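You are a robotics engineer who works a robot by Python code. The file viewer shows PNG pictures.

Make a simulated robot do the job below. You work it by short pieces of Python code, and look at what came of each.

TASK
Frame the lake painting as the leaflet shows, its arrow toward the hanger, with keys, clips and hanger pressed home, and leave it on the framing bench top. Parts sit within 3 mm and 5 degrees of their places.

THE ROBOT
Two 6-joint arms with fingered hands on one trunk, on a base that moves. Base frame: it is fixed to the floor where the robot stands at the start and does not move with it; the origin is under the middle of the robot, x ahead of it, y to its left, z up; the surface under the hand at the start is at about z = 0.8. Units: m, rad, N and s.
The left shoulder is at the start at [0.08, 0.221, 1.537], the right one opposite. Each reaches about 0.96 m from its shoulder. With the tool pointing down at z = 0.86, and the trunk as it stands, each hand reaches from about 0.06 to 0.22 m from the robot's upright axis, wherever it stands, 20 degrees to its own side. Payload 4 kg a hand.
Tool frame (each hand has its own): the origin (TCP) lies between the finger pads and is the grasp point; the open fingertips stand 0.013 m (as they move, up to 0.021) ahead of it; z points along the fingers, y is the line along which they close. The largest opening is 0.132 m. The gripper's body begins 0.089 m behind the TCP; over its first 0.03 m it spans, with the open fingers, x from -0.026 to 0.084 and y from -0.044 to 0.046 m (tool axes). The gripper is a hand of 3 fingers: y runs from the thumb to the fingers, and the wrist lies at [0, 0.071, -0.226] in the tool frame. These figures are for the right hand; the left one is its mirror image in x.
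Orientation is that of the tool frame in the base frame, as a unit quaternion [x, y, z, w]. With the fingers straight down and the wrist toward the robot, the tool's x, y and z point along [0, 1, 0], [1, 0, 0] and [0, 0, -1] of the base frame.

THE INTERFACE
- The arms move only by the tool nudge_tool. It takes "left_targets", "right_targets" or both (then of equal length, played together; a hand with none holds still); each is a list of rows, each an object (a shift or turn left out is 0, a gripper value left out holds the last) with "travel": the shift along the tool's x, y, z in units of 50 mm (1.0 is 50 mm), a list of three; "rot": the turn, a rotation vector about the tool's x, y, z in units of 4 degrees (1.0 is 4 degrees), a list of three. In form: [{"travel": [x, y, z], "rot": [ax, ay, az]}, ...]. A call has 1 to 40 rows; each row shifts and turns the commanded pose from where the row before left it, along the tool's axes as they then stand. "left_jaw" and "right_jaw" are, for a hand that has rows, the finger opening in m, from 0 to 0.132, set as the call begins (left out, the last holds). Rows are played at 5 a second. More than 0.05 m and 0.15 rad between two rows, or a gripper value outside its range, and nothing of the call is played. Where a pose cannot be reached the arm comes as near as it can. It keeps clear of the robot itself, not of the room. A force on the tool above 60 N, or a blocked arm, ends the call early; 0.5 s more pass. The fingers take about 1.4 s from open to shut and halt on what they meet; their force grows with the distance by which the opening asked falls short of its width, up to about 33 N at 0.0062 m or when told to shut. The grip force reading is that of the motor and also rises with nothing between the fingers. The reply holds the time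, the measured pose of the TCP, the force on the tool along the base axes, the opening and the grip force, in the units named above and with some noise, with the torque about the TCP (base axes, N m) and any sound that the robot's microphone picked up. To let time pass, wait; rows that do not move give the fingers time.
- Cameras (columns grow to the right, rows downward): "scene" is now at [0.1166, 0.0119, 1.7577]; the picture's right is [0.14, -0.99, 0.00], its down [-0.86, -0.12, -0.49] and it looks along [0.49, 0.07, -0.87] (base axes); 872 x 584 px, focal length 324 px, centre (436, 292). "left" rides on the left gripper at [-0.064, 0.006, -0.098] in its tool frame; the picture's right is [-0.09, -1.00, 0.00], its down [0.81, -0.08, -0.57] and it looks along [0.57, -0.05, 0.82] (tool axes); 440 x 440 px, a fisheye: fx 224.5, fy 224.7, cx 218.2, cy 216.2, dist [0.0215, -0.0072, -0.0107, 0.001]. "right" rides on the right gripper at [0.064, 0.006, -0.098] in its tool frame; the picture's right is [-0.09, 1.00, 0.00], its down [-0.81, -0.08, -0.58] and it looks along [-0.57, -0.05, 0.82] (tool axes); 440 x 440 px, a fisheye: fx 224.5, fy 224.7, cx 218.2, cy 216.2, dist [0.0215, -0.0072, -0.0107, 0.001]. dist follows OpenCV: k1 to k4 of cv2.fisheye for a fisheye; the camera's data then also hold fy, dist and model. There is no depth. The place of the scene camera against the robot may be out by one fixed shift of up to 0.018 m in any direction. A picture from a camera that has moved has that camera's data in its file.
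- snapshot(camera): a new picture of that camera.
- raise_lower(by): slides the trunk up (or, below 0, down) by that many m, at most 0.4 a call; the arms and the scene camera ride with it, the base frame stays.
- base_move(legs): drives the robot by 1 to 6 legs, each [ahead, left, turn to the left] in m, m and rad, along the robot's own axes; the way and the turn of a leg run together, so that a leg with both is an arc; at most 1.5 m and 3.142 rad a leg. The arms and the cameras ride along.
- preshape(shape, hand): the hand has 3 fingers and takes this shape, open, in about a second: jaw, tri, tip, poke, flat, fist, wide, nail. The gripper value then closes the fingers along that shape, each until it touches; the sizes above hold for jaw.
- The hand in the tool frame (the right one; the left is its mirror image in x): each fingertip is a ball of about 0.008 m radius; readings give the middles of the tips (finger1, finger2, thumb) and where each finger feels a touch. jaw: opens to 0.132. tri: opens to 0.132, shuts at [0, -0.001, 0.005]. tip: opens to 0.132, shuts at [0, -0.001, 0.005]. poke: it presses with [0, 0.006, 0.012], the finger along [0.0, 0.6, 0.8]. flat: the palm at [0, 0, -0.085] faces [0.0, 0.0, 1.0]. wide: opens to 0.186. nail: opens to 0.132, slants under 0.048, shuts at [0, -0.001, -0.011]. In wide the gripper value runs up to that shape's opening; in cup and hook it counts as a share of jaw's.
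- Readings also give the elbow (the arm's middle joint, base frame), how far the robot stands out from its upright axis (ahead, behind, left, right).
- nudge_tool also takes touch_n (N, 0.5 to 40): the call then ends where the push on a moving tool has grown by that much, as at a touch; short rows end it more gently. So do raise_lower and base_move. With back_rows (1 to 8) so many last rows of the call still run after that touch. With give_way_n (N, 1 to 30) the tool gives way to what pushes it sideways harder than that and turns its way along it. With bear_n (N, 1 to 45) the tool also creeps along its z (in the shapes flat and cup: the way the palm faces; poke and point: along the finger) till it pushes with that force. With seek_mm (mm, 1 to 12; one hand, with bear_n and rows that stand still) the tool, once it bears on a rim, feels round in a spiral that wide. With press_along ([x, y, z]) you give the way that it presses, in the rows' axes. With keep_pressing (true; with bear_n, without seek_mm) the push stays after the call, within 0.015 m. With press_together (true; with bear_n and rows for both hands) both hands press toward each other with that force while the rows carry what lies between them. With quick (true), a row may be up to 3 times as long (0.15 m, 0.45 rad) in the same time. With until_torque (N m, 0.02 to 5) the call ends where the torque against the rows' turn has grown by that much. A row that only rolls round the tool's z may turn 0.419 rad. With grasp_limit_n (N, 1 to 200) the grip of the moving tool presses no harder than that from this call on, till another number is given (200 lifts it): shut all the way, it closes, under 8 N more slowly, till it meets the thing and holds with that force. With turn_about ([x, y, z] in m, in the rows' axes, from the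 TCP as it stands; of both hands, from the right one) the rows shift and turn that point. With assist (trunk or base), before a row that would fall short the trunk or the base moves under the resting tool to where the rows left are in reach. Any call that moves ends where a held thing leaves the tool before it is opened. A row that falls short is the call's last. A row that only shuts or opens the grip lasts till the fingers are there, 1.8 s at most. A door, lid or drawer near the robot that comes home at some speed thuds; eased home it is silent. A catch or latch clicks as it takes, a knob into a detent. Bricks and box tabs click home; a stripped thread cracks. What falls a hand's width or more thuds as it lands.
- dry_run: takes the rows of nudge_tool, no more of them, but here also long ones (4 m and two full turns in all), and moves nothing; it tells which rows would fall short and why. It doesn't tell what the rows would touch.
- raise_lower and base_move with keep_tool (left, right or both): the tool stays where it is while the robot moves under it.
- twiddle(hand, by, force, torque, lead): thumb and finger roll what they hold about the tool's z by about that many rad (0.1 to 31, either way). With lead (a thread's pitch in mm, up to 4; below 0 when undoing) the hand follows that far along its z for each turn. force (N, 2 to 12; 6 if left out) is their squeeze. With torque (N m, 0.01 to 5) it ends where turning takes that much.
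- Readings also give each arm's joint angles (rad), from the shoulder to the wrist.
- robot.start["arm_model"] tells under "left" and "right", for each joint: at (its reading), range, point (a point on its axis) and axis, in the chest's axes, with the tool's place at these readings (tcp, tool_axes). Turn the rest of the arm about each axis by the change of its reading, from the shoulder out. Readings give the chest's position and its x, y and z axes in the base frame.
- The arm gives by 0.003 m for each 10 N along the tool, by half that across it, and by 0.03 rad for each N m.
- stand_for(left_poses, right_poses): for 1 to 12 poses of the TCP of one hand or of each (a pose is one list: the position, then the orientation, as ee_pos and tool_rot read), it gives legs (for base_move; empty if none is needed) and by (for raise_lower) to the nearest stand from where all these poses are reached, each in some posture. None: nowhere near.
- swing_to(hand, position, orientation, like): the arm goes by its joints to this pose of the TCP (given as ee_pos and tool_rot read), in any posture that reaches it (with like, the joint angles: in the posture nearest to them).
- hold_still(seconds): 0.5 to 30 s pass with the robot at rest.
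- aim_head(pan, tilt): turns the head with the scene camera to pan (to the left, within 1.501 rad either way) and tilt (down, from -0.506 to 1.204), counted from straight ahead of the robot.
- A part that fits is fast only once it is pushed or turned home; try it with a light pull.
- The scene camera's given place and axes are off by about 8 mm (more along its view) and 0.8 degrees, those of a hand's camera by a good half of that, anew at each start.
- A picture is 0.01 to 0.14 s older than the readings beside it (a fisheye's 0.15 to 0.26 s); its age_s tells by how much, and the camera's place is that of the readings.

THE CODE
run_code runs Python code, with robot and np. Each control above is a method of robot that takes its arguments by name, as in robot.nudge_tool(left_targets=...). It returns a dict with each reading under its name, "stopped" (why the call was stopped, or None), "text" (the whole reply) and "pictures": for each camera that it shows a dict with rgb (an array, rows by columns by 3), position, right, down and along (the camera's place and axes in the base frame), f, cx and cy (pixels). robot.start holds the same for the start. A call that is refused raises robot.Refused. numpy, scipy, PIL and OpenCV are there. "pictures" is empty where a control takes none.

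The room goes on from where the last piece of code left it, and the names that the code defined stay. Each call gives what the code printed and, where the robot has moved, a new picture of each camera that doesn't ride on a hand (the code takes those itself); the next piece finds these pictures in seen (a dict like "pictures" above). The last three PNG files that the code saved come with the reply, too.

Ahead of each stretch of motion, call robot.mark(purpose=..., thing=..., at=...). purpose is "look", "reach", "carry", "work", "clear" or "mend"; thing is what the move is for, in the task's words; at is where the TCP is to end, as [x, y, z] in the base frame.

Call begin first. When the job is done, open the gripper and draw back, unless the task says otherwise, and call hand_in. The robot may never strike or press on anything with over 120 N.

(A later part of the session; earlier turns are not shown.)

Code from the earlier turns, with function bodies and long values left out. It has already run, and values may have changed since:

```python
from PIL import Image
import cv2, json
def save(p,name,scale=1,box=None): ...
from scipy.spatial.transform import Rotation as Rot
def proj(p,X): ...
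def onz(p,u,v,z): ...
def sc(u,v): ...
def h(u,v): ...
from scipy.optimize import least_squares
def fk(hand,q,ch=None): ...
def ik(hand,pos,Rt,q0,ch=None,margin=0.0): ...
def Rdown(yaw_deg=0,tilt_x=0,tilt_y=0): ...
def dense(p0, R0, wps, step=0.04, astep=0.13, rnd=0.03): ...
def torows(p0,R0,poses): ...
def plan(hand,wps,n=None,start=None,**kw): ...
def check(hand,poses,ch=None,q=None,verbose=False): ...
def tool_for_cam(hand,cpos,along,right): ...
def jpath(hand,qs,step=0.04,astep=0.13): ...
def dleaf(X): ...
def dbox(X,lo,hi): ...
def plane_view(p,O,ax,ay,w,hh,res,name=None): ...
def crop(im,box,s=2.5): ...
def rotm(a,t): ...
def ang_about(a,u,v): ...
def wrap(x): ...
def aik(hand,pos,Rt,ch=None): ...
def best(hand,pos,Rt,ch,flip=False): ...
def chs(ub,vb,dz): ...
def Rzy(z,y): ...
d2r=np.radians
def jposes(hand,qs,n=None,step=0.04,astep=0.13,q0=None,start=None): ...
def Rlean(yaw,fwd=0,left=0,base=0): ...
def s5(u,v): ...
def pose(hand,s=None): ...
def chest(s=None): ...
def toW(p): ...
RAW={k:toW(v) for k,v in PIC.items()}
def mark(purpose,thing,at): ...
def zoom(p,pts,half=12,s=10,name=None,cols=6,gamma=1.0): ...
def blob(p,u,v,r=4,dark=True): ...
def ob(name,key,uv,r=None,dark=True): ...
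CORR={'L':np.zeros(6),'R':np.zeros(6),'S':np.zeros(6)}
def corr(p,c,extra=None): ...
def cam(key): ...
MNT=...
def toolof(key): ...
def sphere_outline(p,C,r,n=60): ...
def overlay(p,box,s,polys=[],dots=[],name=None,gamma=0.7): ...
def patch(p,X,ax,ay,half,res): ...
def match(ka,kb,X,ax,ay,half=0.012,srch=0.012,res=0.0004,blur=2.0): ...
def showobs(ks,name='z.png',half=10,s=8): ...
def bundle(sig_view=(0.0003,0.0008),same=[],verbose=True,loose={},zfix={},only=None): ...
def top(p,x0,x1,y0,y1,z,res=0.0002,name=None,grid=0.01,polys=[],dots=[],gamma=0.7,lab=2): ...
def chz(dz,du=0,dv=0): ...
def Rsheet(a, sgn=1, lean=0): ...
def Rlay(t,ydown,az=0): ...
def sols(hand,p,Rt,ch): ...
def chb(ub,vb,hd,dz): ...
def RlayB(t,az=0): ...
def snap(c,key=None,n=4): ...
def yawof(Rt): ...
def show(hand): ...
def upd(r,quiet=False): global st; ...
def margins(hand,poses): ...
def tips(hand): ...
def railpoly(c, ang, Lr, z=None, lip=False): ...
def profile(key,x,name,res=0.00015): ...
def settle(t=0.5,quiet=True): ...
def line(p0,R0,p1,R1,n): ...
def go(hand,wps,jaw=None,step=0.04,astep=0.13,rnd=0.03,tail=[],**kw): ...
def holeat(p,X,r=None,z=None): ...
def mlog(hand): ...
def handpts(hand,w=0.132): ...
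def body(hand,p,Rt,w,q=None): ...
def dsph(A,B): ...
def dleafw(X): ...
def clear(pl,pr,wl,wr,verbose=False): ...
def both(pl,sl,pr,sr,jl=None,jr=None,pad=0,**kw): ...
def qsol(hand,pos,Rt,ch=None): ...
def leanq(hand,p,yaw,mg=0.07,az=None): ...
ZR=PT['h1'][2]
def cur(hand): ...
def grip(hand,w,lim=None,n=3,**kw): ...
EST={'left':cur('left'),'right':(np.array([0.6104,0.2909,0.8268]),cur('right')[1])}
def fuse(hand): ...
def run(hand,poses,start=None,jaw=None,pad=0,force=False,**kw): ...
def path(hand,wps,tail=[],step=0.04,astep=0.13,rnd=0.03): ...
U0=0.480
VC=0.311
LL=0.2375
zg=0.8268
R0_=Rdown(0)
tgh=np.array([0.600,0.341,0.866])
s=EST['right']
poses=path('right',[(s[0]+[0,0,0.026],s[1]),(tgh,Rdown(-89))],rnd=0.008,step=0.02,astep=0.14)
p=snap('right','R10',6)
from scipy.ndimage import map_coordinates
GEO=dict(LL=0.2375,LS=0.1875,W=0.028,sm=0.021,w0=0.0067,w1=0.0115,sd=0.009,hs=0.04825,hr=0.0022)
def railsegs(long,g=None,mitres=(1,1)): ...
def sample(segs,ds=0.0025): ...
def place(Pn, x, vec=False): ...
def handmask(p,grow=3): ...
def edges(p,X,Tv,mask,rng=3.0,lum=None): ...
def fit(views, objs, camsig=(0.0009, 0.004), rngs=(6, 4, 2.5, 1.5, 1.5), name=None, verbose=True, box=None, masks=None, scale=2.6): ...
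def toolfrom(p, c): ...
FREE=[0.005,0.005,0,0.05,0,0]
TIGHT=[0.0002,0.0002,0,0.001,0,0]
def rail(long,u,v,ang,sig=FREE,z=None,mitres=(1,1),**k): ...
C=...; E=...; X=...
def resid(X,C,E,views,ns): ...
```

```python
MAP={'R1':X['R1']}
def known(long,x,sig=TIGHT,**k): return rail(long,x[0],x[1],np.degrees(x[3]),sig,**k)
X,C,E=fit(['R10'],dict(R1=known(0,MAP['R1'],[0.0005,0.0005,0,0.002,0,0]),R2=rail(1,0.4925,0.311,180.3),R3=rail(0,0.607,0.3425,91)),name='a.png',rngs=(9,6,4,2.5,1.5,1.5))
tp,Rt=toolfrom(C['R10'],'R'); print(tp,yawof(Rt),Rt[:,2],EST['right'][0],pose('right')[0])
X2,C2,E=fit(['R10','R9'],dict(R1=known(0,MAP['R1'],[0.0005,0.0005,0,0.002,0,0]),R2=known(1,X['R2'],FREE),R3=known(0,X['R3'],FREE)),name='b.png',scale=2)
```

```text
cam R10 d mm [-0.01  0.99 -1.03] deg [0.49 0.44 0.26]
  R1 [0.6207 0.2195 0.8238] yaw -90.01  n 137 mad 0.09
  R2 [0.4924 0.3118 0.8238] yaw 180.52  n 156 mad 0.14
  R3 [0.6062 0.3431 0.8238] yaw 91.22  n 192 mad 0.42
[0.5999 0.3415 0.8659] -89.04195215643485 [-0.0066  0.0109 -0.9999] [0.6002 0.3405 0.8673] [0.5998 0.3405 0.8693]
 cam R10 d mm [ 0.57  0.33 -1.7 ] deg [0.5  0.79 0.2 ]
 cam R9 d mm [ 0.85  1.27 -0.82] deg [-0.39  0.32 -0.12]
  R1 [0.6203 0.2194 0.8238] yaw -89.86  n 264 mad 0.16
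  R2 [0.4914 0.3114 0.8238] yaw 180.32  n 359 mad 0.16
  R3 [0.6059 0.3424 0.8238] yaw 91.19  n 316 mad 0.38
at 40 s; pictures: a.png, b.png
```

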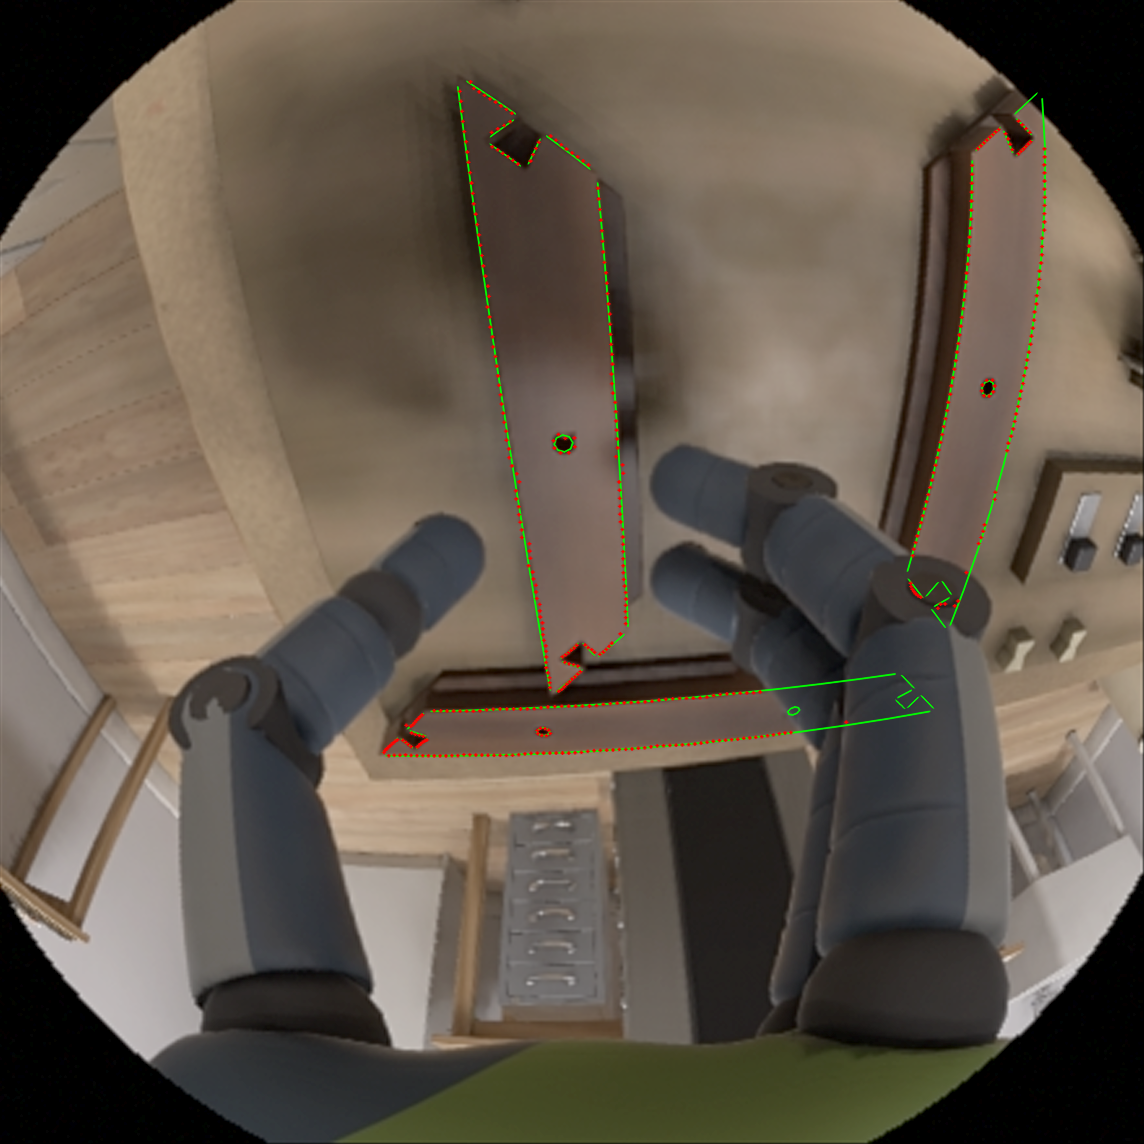

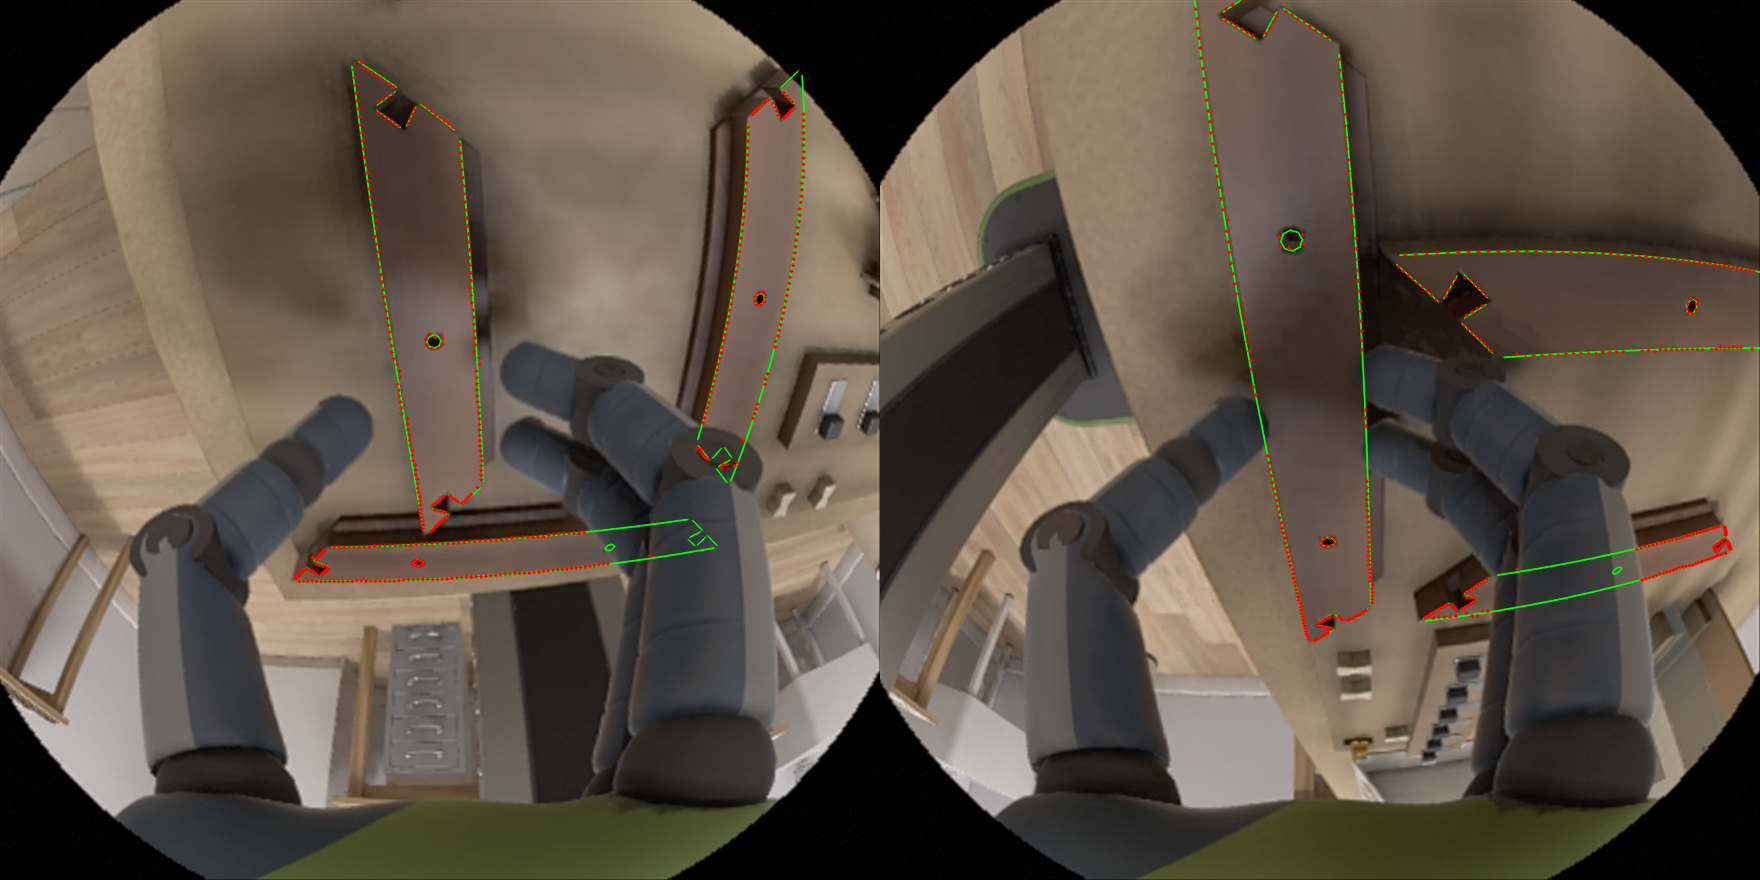

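```python
import matplotlib; matplotlib.use('Agg')
import matplotlib.pyplot as plt
def profs(p,x,long,ys,ax,title):
    for y0,y1 in ys:
        xs=np.arange(-0.024,0.02,0.0001); yy=np.linspace(y0,y1,30); Xg,Yg=np.meshgrid(xs,yy)
        uv=proj(p,place(np.stack([Xg,Yg,0*Xg],-1).reshape(-1,3),x)); g=map_coordinates(p['rgb'].astype(float).mean(2),[uv[:,1],uv[:,0]],order=3).reshape(Xg.shape).mean(0)
        ax.plot(xs*1e3,g,label='%.3f'%y0)
    ax.axvline(14,c='k',lw=.5); ax.axvline(-14,c='k',lw=.5); ax.set_title(title); ax.legend()
try:
    fig,ax=plt.subplots(3,1,figsize=(13,11))
    profs(C2['R10'],X2['R3'],0,[(-0.055,-0.04),(-0.02,-0.01),(0.01,0.025),(0.04,0.055)],ax[0],'R3 in R10')
    profs(C2['R10'],X2['R1'],0,[(-0.02,-0.01),(0.01,0.025),(0.04,0.055)],ax[1],'R1 in R10')
    profs(C2['R9'],X2['R2'],1,[(-0.085,-0.07),(-0.04,-0.03),(0.03,0.04),(0.06,0.08)],ax[2],'R2 in R9')
    plt.tight_layout(); plt.savefig('a.png',dpi=90)
except Exception as e: print(e)
save(RAW['R10'],'b.png',9,(170,20,280,130))
```

```text
Traceback (most recent call last):
  File "code44", line 2, in <module>
    import matplotlib; matplotlib.use('Agg')
    ^^^^^^^^^^^^^^^^^
ModuleNotFoundError: No module named 'matplotlib'
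at 40 s; pictures: none, as the robot has not moved
```

```python
def profs(p,x,ys,title):
    im=np.full((330,1320,3),255,np.uint8); cols=[(255,0,0),(0,150,0),(0,0,255),(200,0,200)]
    for (y0,y1),c in zip(ys,cols):
        xs=np.arange(-0.024,0.02,0.0001); yy=np.linspace(y0,y1,30); Xg,Yg=np.meshgrid(xs,yy)
        uv=proj(p,place(np.stack([Xg,Yg,0*Xg],-1).reshape(-1,3),x)); g=map_coordinates(p['rgb'].astype(float).mean(2),[uv[:,1],uv[:,0]],order=3).reshape(Xg.shape).mean(0)
        cv2.polylines(im,[np.c_[(xs+0.024)*30000,325-g*2.4].astype(np.int32)],False,c,1,cv2.LINE_AA)
    for k in range(-24,20): cv2.line(im,((k+24)*30,320 if abs(k)!=14 else 0),((k+24)*30,330),(0,0,0),1)
    cv2.putText(im,title,(600,15),0,0.5,(0,0,0),1); return im
Image.fromarray(np.vstack([profs(C2['R10'],X2['R3'],[(-0.055,-0.04),(-0.02,-0.01),(0.01,0.025),(0.04,0.055)],'R3 in R10'),
profs(C2['R10'],X2['R1'],[(-0.02,-0.01),(0.01,0.025),(0.04,0.055)],'R1 in R10'),profs(C2['R9'],X2['R2'],[(-0.085,-0.07),(-0.04,-0.03),(0.03,0.04),(0.06,0.08)],'R2 in R9')])).save('a.png')
Image.fromarray((255*(RAW['R10']['rgb'][20:130,170:280]/255.)**0.6).astype(np.uint8)).resize((990,990),Image.NEAREST).save('b.png')
```

```text
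at 40 s; pictures: a.png, b.png
```

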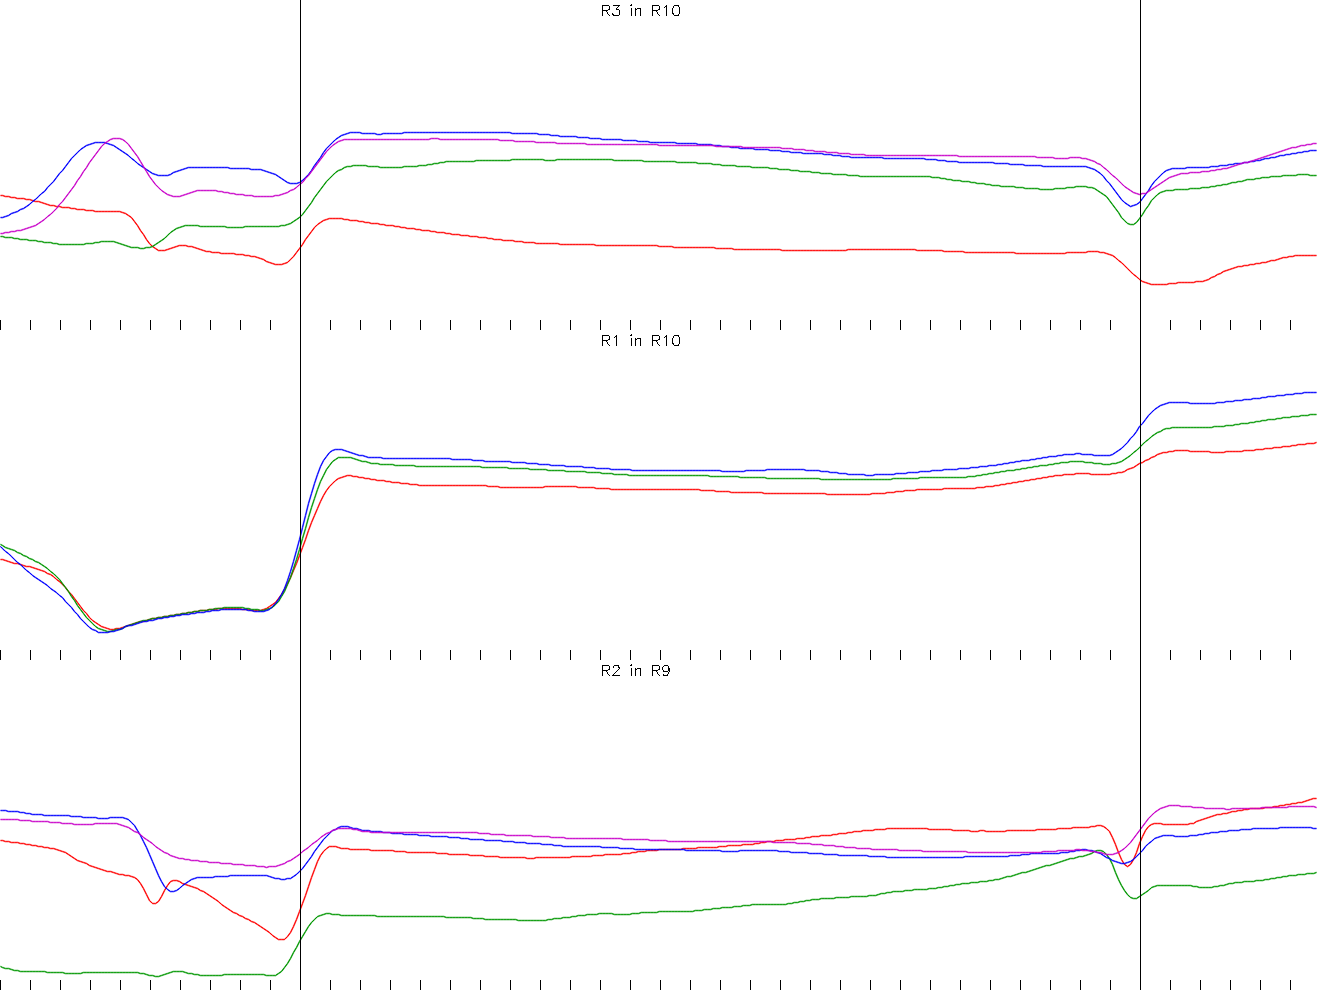

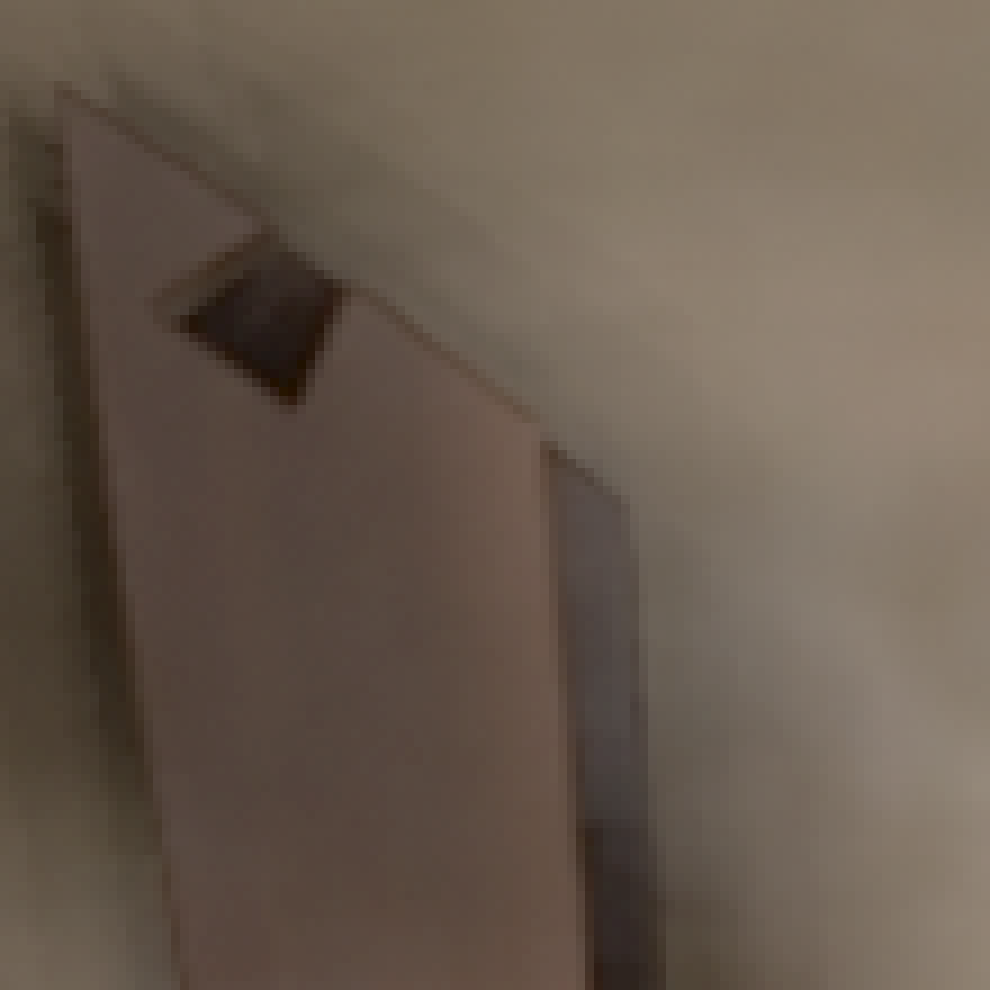

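```python
BEV=0.0003
def railsegs(long,g=None,mitres=(1,1)):
    g=g or GEO; L_=g['LL'] if long else g['LS']; W=g['W']/2; segs=[]; Wv=W-BEV
    segs.append(('outer',(Wv,-L_/2+0.003),(Wv,L_/2-0.003))); segs.append(('inner',(-Wv,-L_/2+2*W+0.002),(-Wv,L_/2-2*W-0.002)))
    for sgn,mi in zip((-1,1),mitres):
        tip=np.array([W,sgn*L_/2]); m=np.array([-1,-sgn])/np.sqrt(2); n=np.array([1,-sgn])/np.sqrt(2)
        c=tip+m*g['sm']; a0=c-m*g['w0']/2; b0=c+m*g['w0']/2; a1=c+n*g['sd']-m*g['w1']/2; b1=c+n*g['sd']+m*g['w1']/2
        if mi: segs+=[('mitre',tip+m*0.003+n*0.0001,a0-m*0.001+n*0.0001),('mitre',b0+m*0.001+n*0.0001,tip+m*(2*W*np.sqrt(2)-0.002)+n*0.0001)]
        for P_,Q_ in((a0,a1),(a1,b1),(b1,b0)):
            d=(Q_-P_)/np.linalg.norm(Q_-P_); segs.append(('sock%d'%sgn,P_+d*0.0015,Q_-d*0.0015))
    for y in((-g['hs'],g['hs']) if long else (0,)):
        t=np.linspace(0,2*np.pi,9); Cc=np.c_[np.cos(t),np.sin(t)]*g['hr']/np.cos(np.pi/8)+[0,y]
        segs+=[('hole',Cc[i],Cc[i+1]) for i in range(8)]
    return segs
CS=(0.001,0.0015)
X2,C2,E=fit(['R10','R9'],dict(R1=known(0,MAP['R1'],[0.0005,0.0005,0,0.002,0,0]),R2=known(1,X['R2'],FREE),R3=known(0,X['R3'],FREE)),camsig=CS)
MAP['R2']=X2['R2']; x3=X2['R3']; tp,Rt=toolfrom(C2['R10'],'R'); print(tp); EST['right']=((tp+EST['right'][0])/2,EST['right'][1])
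def off(x,o,t,z=0): return np.array(x[:3])+Rot.from_euler('z',x[3]).apply([o,t,z])
yw=np.degrees(x3[3])-180; tg=off(x3,-0.0006,0,0.0025)
mark('reach','left short frame rail',tg)
poses=path('right',[],[(tg+[0,0,0.015],Rdown(yw),2),(tg+[0,0,0.003],Rdown(yw),2),(tg,Rdown(yw),1)])
r=run('right',poses,touch_n=3)
if not r['stopped']:
    grip('right',0.015,8)
    snap('right','R11',6)
    X,C,E=fit(['R11'],dict(R1=known(0,MAP['R1'],[0.0005,0.0005,0,0.002,0,0]),R2=known(1,MAP['R2'],[0.0005,0.0005,0,0.002,0,0]),R3=known(0,x3,FREE)),name='a.png',camsig=CS)
    tp,Rt=toolfrom(C['R11'],'R'); print(tp,yawof(Rt),EST['right'][0])
```

```text
cam R10 d mm [-0.28  1.04 -1.25] deg [0.33 0.45 0.23]
 cam R9 d mm [ 1.08  0.82 -0.43] deg [-0.14  0.2  -0.13]
  R1 [0.6205 0.2194 0.8238] yaw -90.06  n 263 mad 0.18
  R2 [0.4919 0.3114 0.8238] yaw 180.15  n 358 mad 0.21
  R3 [0.6063 0.3425 0.8238] yaw 91.29  n 314 mad 0.32
[0.5996 0.3413 0.8656]
t 42.0 stopped None rows 5 margin 0.28
right pos [0.6081 0.341  0.8263] yaw -88.58 z [-0.0001 -0.002  -1.    ] F [ 0.3 -1.1  0. ] T [-0.   -0.02 -0.02] w 0.0333 g 0.1 q [-0.64  0.33  1.04  0.66 -1.03  1.93]
   fused [0.6075 0.3402 0.8265] err mm [ 1.2 -1.7  0.2] deg [-0.08 -0.03  0.13]
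t 43.4 stopped None
  | left_touch: [[-0.0118, 0.0184, 0.0111], [0.011, 0.0178, 0.0108], [0.0001, -0.0149, 0.0038]]
  | right_touch: [[0.0093, 0.0178, 0.0109], [-0.0124, 0.0181, 0.0104], [0.0002, -0.0133, 0.0048]]
right pos [0.608  0.3414 0.8264] yaw -88.58 z [ 0.  0. -1.] F [ 0.1 -0.2 -0.9] T [-0.03 -0.02  0.02] w 0.0257 g 8.0 q [-0.64  0.33  1.04  0.66 -1.03  1.93]
   tips [[0.0124, 0.0215, 0.0053], [-0.0129, 0.0207, 0.0046], [0.0003, -0.0214, 0.0042]]
 cam R11 d mm [-1.95  1.33 -2.56] deg [ 0.1   0.15 -0.03]
  R1 [0.6207 0.2202 0.8238] yaw -89.96  n 131 mad 0.17
  R2 [0.4925 0.3107 0.8238] yaw 180.12  n 157 mad 0.22
  R3 [0.6046 0.3424 0.8238] yaw 91.60  n 172 mad 0.47
[0.6047 0.3414 0.8244] -88.58317425163341 [0.6066 0.3415 0.8264]
at 43 s; pictures: scene, a.png
```

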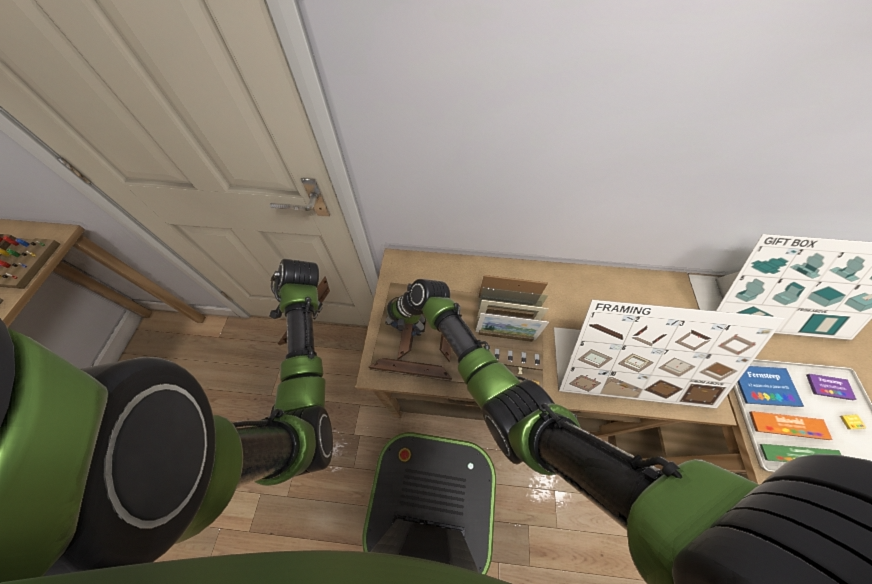

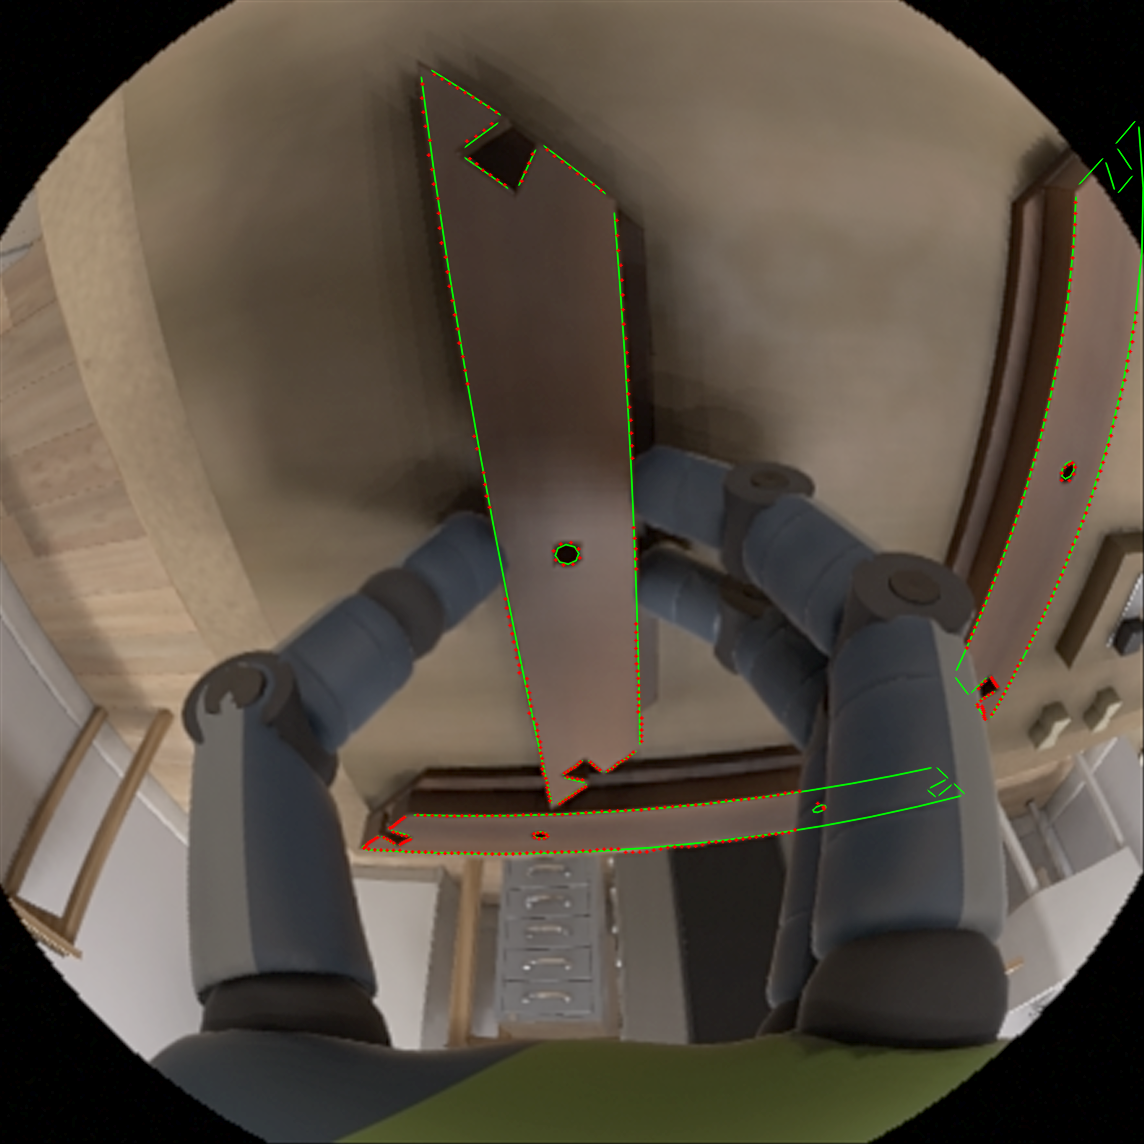

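```python
HELD=[0.005,0.005,0.004,0.05,0.1,0.1]
X,C,E=fit(['R11'],dict(R1=known(0,MAP['R1'],[0.0005,0.0005,0,0.002,0,0]),R2=known(1,MAP['R2'],[0.0005,0.0005,0,0.002,0,0]),R3=known(0,x3,HELD)),name='a.png',camsig=CS)
tp,Rt=toolfrom(C['R11'],'R'); print(tp,yawof(Rt),EST['right'][0])
def inhand(key,c,long,x,name=None):
    X,C,E=fit([key],dict(r=dict(segs=railsegs(long),x=x,sig=HELD)),camsig=(1e-6,1e-6),name=name,verbose=False,rngs=(9,6,4,2.5,1.5,1.5))
    tp,Rt=toolof(key); x=X['r']; Rr=Rot.from_euler('xyz',[x[4],x[5],x[3]]).as_matrix()
    print(key,'rail in tool',(Rt.T@(x[:3]-tp)*1e3).round(2),'yaw rel %.2f'%(np.degrees(x[3])-yawof(Rt)),'tilt about outward %.2f, about length %.2f'%tuple(np.degrees(x[4:])))
    return Rt.T@(x[:3]-tp),Rt.T@Rr
inhand('R7','R',1,[0.611,0.2913,ZR,d2r(90.2),0,0]); inhand('R11','R',0,X['R3']); inhand('R9','R',1,MAP['R2'])
tp,Rt=toolof('L6'); H4=inhand('L6','L',1,np.r_[tp-[0,0,0.001],d2r(75),0,0],'b.png')
```

```text
cam R11 d mm [-1.29  1.55 -1.67] deg [ 0.15  0.07 -0.  ]
  R1 [0.6208 0.2197 0.8238] yaw -89.98  n 132 mad 0.19
  R2 [0.4922 0.3112 0.8238] yaw 180.15  n 157 mad 0.18
  R3 [0.6053 0.3426 0.8256] yaw 91.57 roll -0.75 pitch -1.71 n 171 mad 0.35
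[0.6055 0.3417 0.8252] -88.56122024445095 [0.6066 0.3415 0.8264]
R7 rail in tool [-0.75 -1.19  1.69] yaw rel 180.15 tilt about outward -1.01, about length -0.18
R11 rail in tool [-0.12 -0.97 -0.43] yaw rel 180.14 tilt about outward -0.82, about length -1.62
R9 rail in tool [-0.34 -1.72  3.48] yaw rel 179.98 tilt about outward 0.00, about length 0.09
L6 rail in tool [-1.47 -1.15  0.48] yaw rel 179.58 tilt about outward -0.17, about length -2.78
at 43 s; pictures: a.png, b.png
```

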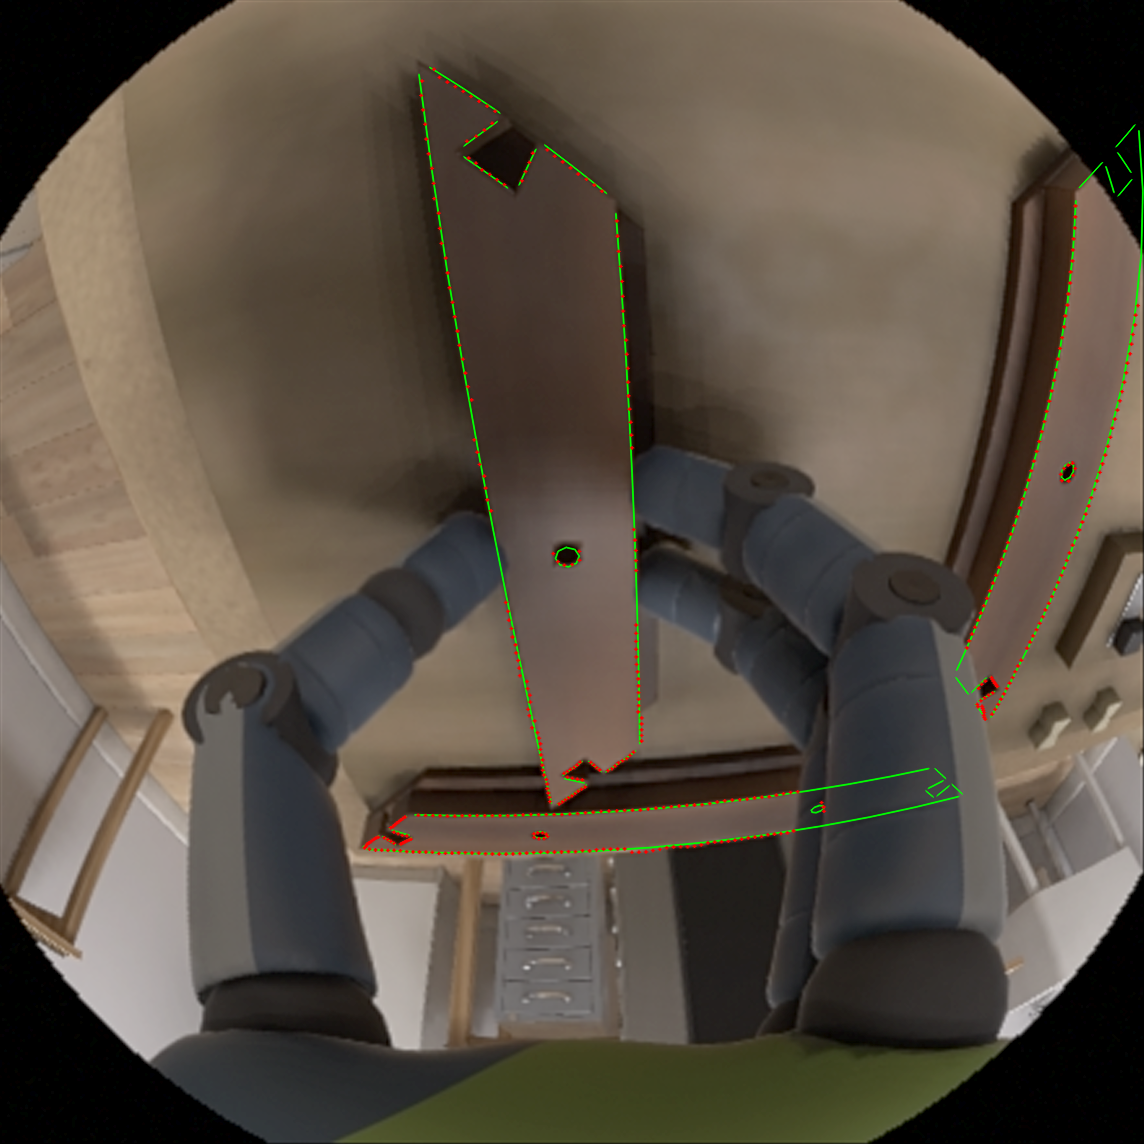

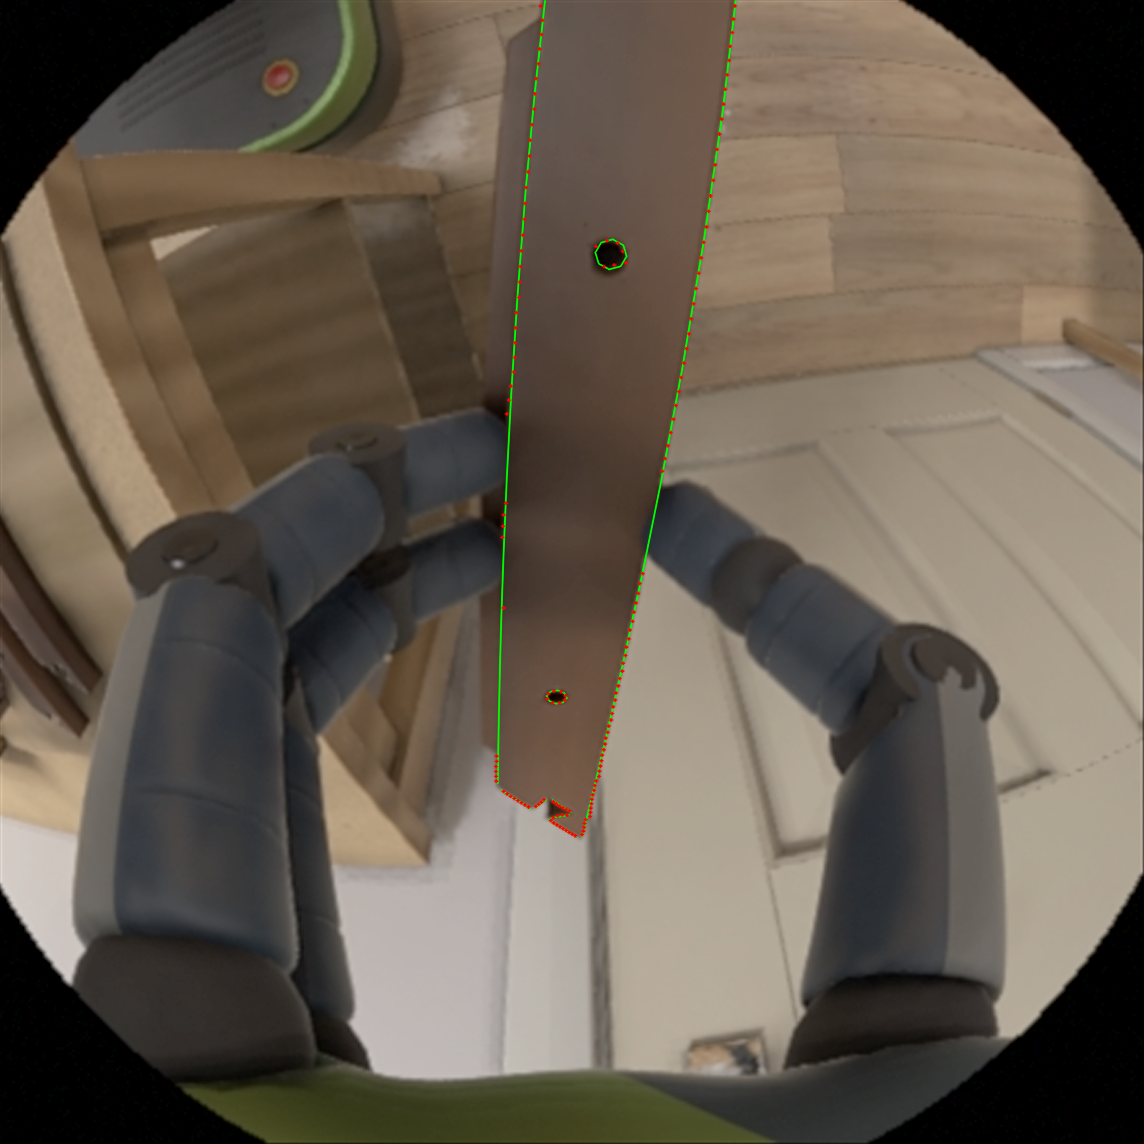

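```python
def frame_from_near(x2):
    F=off(x2,-(GEO['LS']/2-0.014),0); return np.array([F[0],F[1],ZR,x2[3]-np.pi,0,0])
def slot(F,which):
    d={'N':(-(GEO['LS']/2-0.014),0,180),'F':(GEO['LS']/2-0.014,0,0),'L':(0,GEO['LL']/2-0.014,90),'R':(0,-(GEO['LL']/2-0.014),-90)}[which]
    c=off(F,d[0],d[1]); return np.array([c[0],c[1],ZR,F[3]+d2r(d[2]),0,0])
F=frame_from_near(MAP['R2']); t3=slot(F,'L'); print(F,t3)
EST['right']=(np.array([0.6058,0.3416,0.8255]),EST['right'][1])
Rt=Rdown(np.degrees(t3[3])-180.14); tg=t3[:3]-Rt@[-0.0003,-0.001,0]; tg[2]=0.8252
mark('carry','left short frame rail',tg)
s=EST['right']
poses=path('right',[(s[0]+[0.002,0.004,0.007],s[1]),((0.606,tg[1],0.833),Rt),(tg+[0.012,0,0.004],Rt)],[(tg+[0.0035,0,0.0015],Rt,2),(tg+[0.0025,0,-0.0008],Rt,1)],step=0.016,rnd=0.012)
clear([EST['left']]*len(poses),poses,0.028,0.028)
r=run('right',poses,pad=2,touch_n=10)
snap('right','R12',6); snap('left','L7',8)
X,C,E=fit(['R12','L7'],dict(R1=known(0,MAP['R1'],[0.0005,0.0005,0,0.002,0,0],views=['R12']),R2=known(1,MAP['R2'],[0.0005,0.0005,0,0.002,0,0]),R3=known(0,t3+[0.0025,0,0,0,0,0],FREE)),name='a.png',camsig=CS,scale=2)
def joint(xa,longa,sa,xb,longb,sb):
    def sock(x,long,sgn):
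        L_=GEO['LL'] if long else GEO['LS']; tip=np.array([0.014,sgn*L_/2]); m=np.array([-1,-sgn])/np.sqrt(2); n=np.array([1,-sgn])/np.sqrt(2); c=tip+m*GEO['sm']
        Rz=Rot.from_euler('z',x[3]); return off(x,*c),Rz.apply([*m,0]),Rz.apply([*n,0])
    ca,ma,na=sock(xa,longa,sa); cb,mb,nb=sock(xb,longb,sb); d=cb-ca
    return dict(c=(ca+cb)/2,d=(d[:2]*1e3).round(2),gap=round(float(d@nb)*1e3,2),slide=round(float(d@ma)*1e3,2),ang=round(float(np.degrees(np.arctan2(np.cross(ma,mb)[2],ma@mb))),2),m=(ma+mb)/np.linalg.norm(ma+mb))
print(joint(X['R2'],1,-1,X['R3'],0,1))
a=top(C['R12'],0.465,0.545,0.37,0.45,ZR,0.00013,None,grid=0.01,lab=1); b=top(C['L7'],0.465,0.545,0.37,0.45,ZR,0.00013,None,grid=0.01,lab=1); Image.fromarray(np.hstack([a,b])).save('b.png')
```

```text
[0.5717 0.3116 0.8238 0.0027 0.     0.    ] [0.5714 0.4164 0.8238 1.5734 0.     0.    ]
clear: arms 0.073 sheetsL 0.379 sheetsR 0.108 leaflet 0.268 lowL 0.870 lowR 0.811
t 48.4 stopped None rows 12 margin 0.149
  | right_touch: [[0.0117, 0.0185, 0.0112], [-0.0122, 0.0179, 0.0111], [-0.0007, -0.0139, 0.0039]]
right pos [0.5755 0.4156 0.8257] yaw -89.60 z [-0.0023 -0.0059 -1.    ] F [ 0.7 -0.2  1.7] T [-0.05 -0.    0.03] w 0.0255 g 8.1 q [-0.8   0.42  0.9   0.62 -0.89  2.06]
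   fused [0.5753 0.4147 0.8253] err mm [ 1.1 -0.6  0.9] deg [-0.28  0.13  0.39]
 cam R12 d mm [-1.27  0.95 -0.57] deg [ 0.04  0.04 -0.03]
 cam L7 d mm [-0.29  1.53 -1.36] deg [ 0.04 -0.   -0.01]
  R1 [0.6207 0.2198 0.8238] yaw -89.93  n 0 mad -1.00
  R2 [0.4923 0.3108 0.8238] yaw 180.11  n 185 mad 0.13
  R3 [0.5737 0.4162 0.8238] yaw 90.30  n 253 mad 0.49
{'c': array([0.4939, 0.4148, 0.8238]), 'd': array([1.83, 0.21]), 'gap': 1.44, 'slide': 1.15, 'ang': 0.19, 'm': array([ 0.7097, -0.7046,  0.    ])}
at 48 s; pictures: scene, a.png, b.png
```

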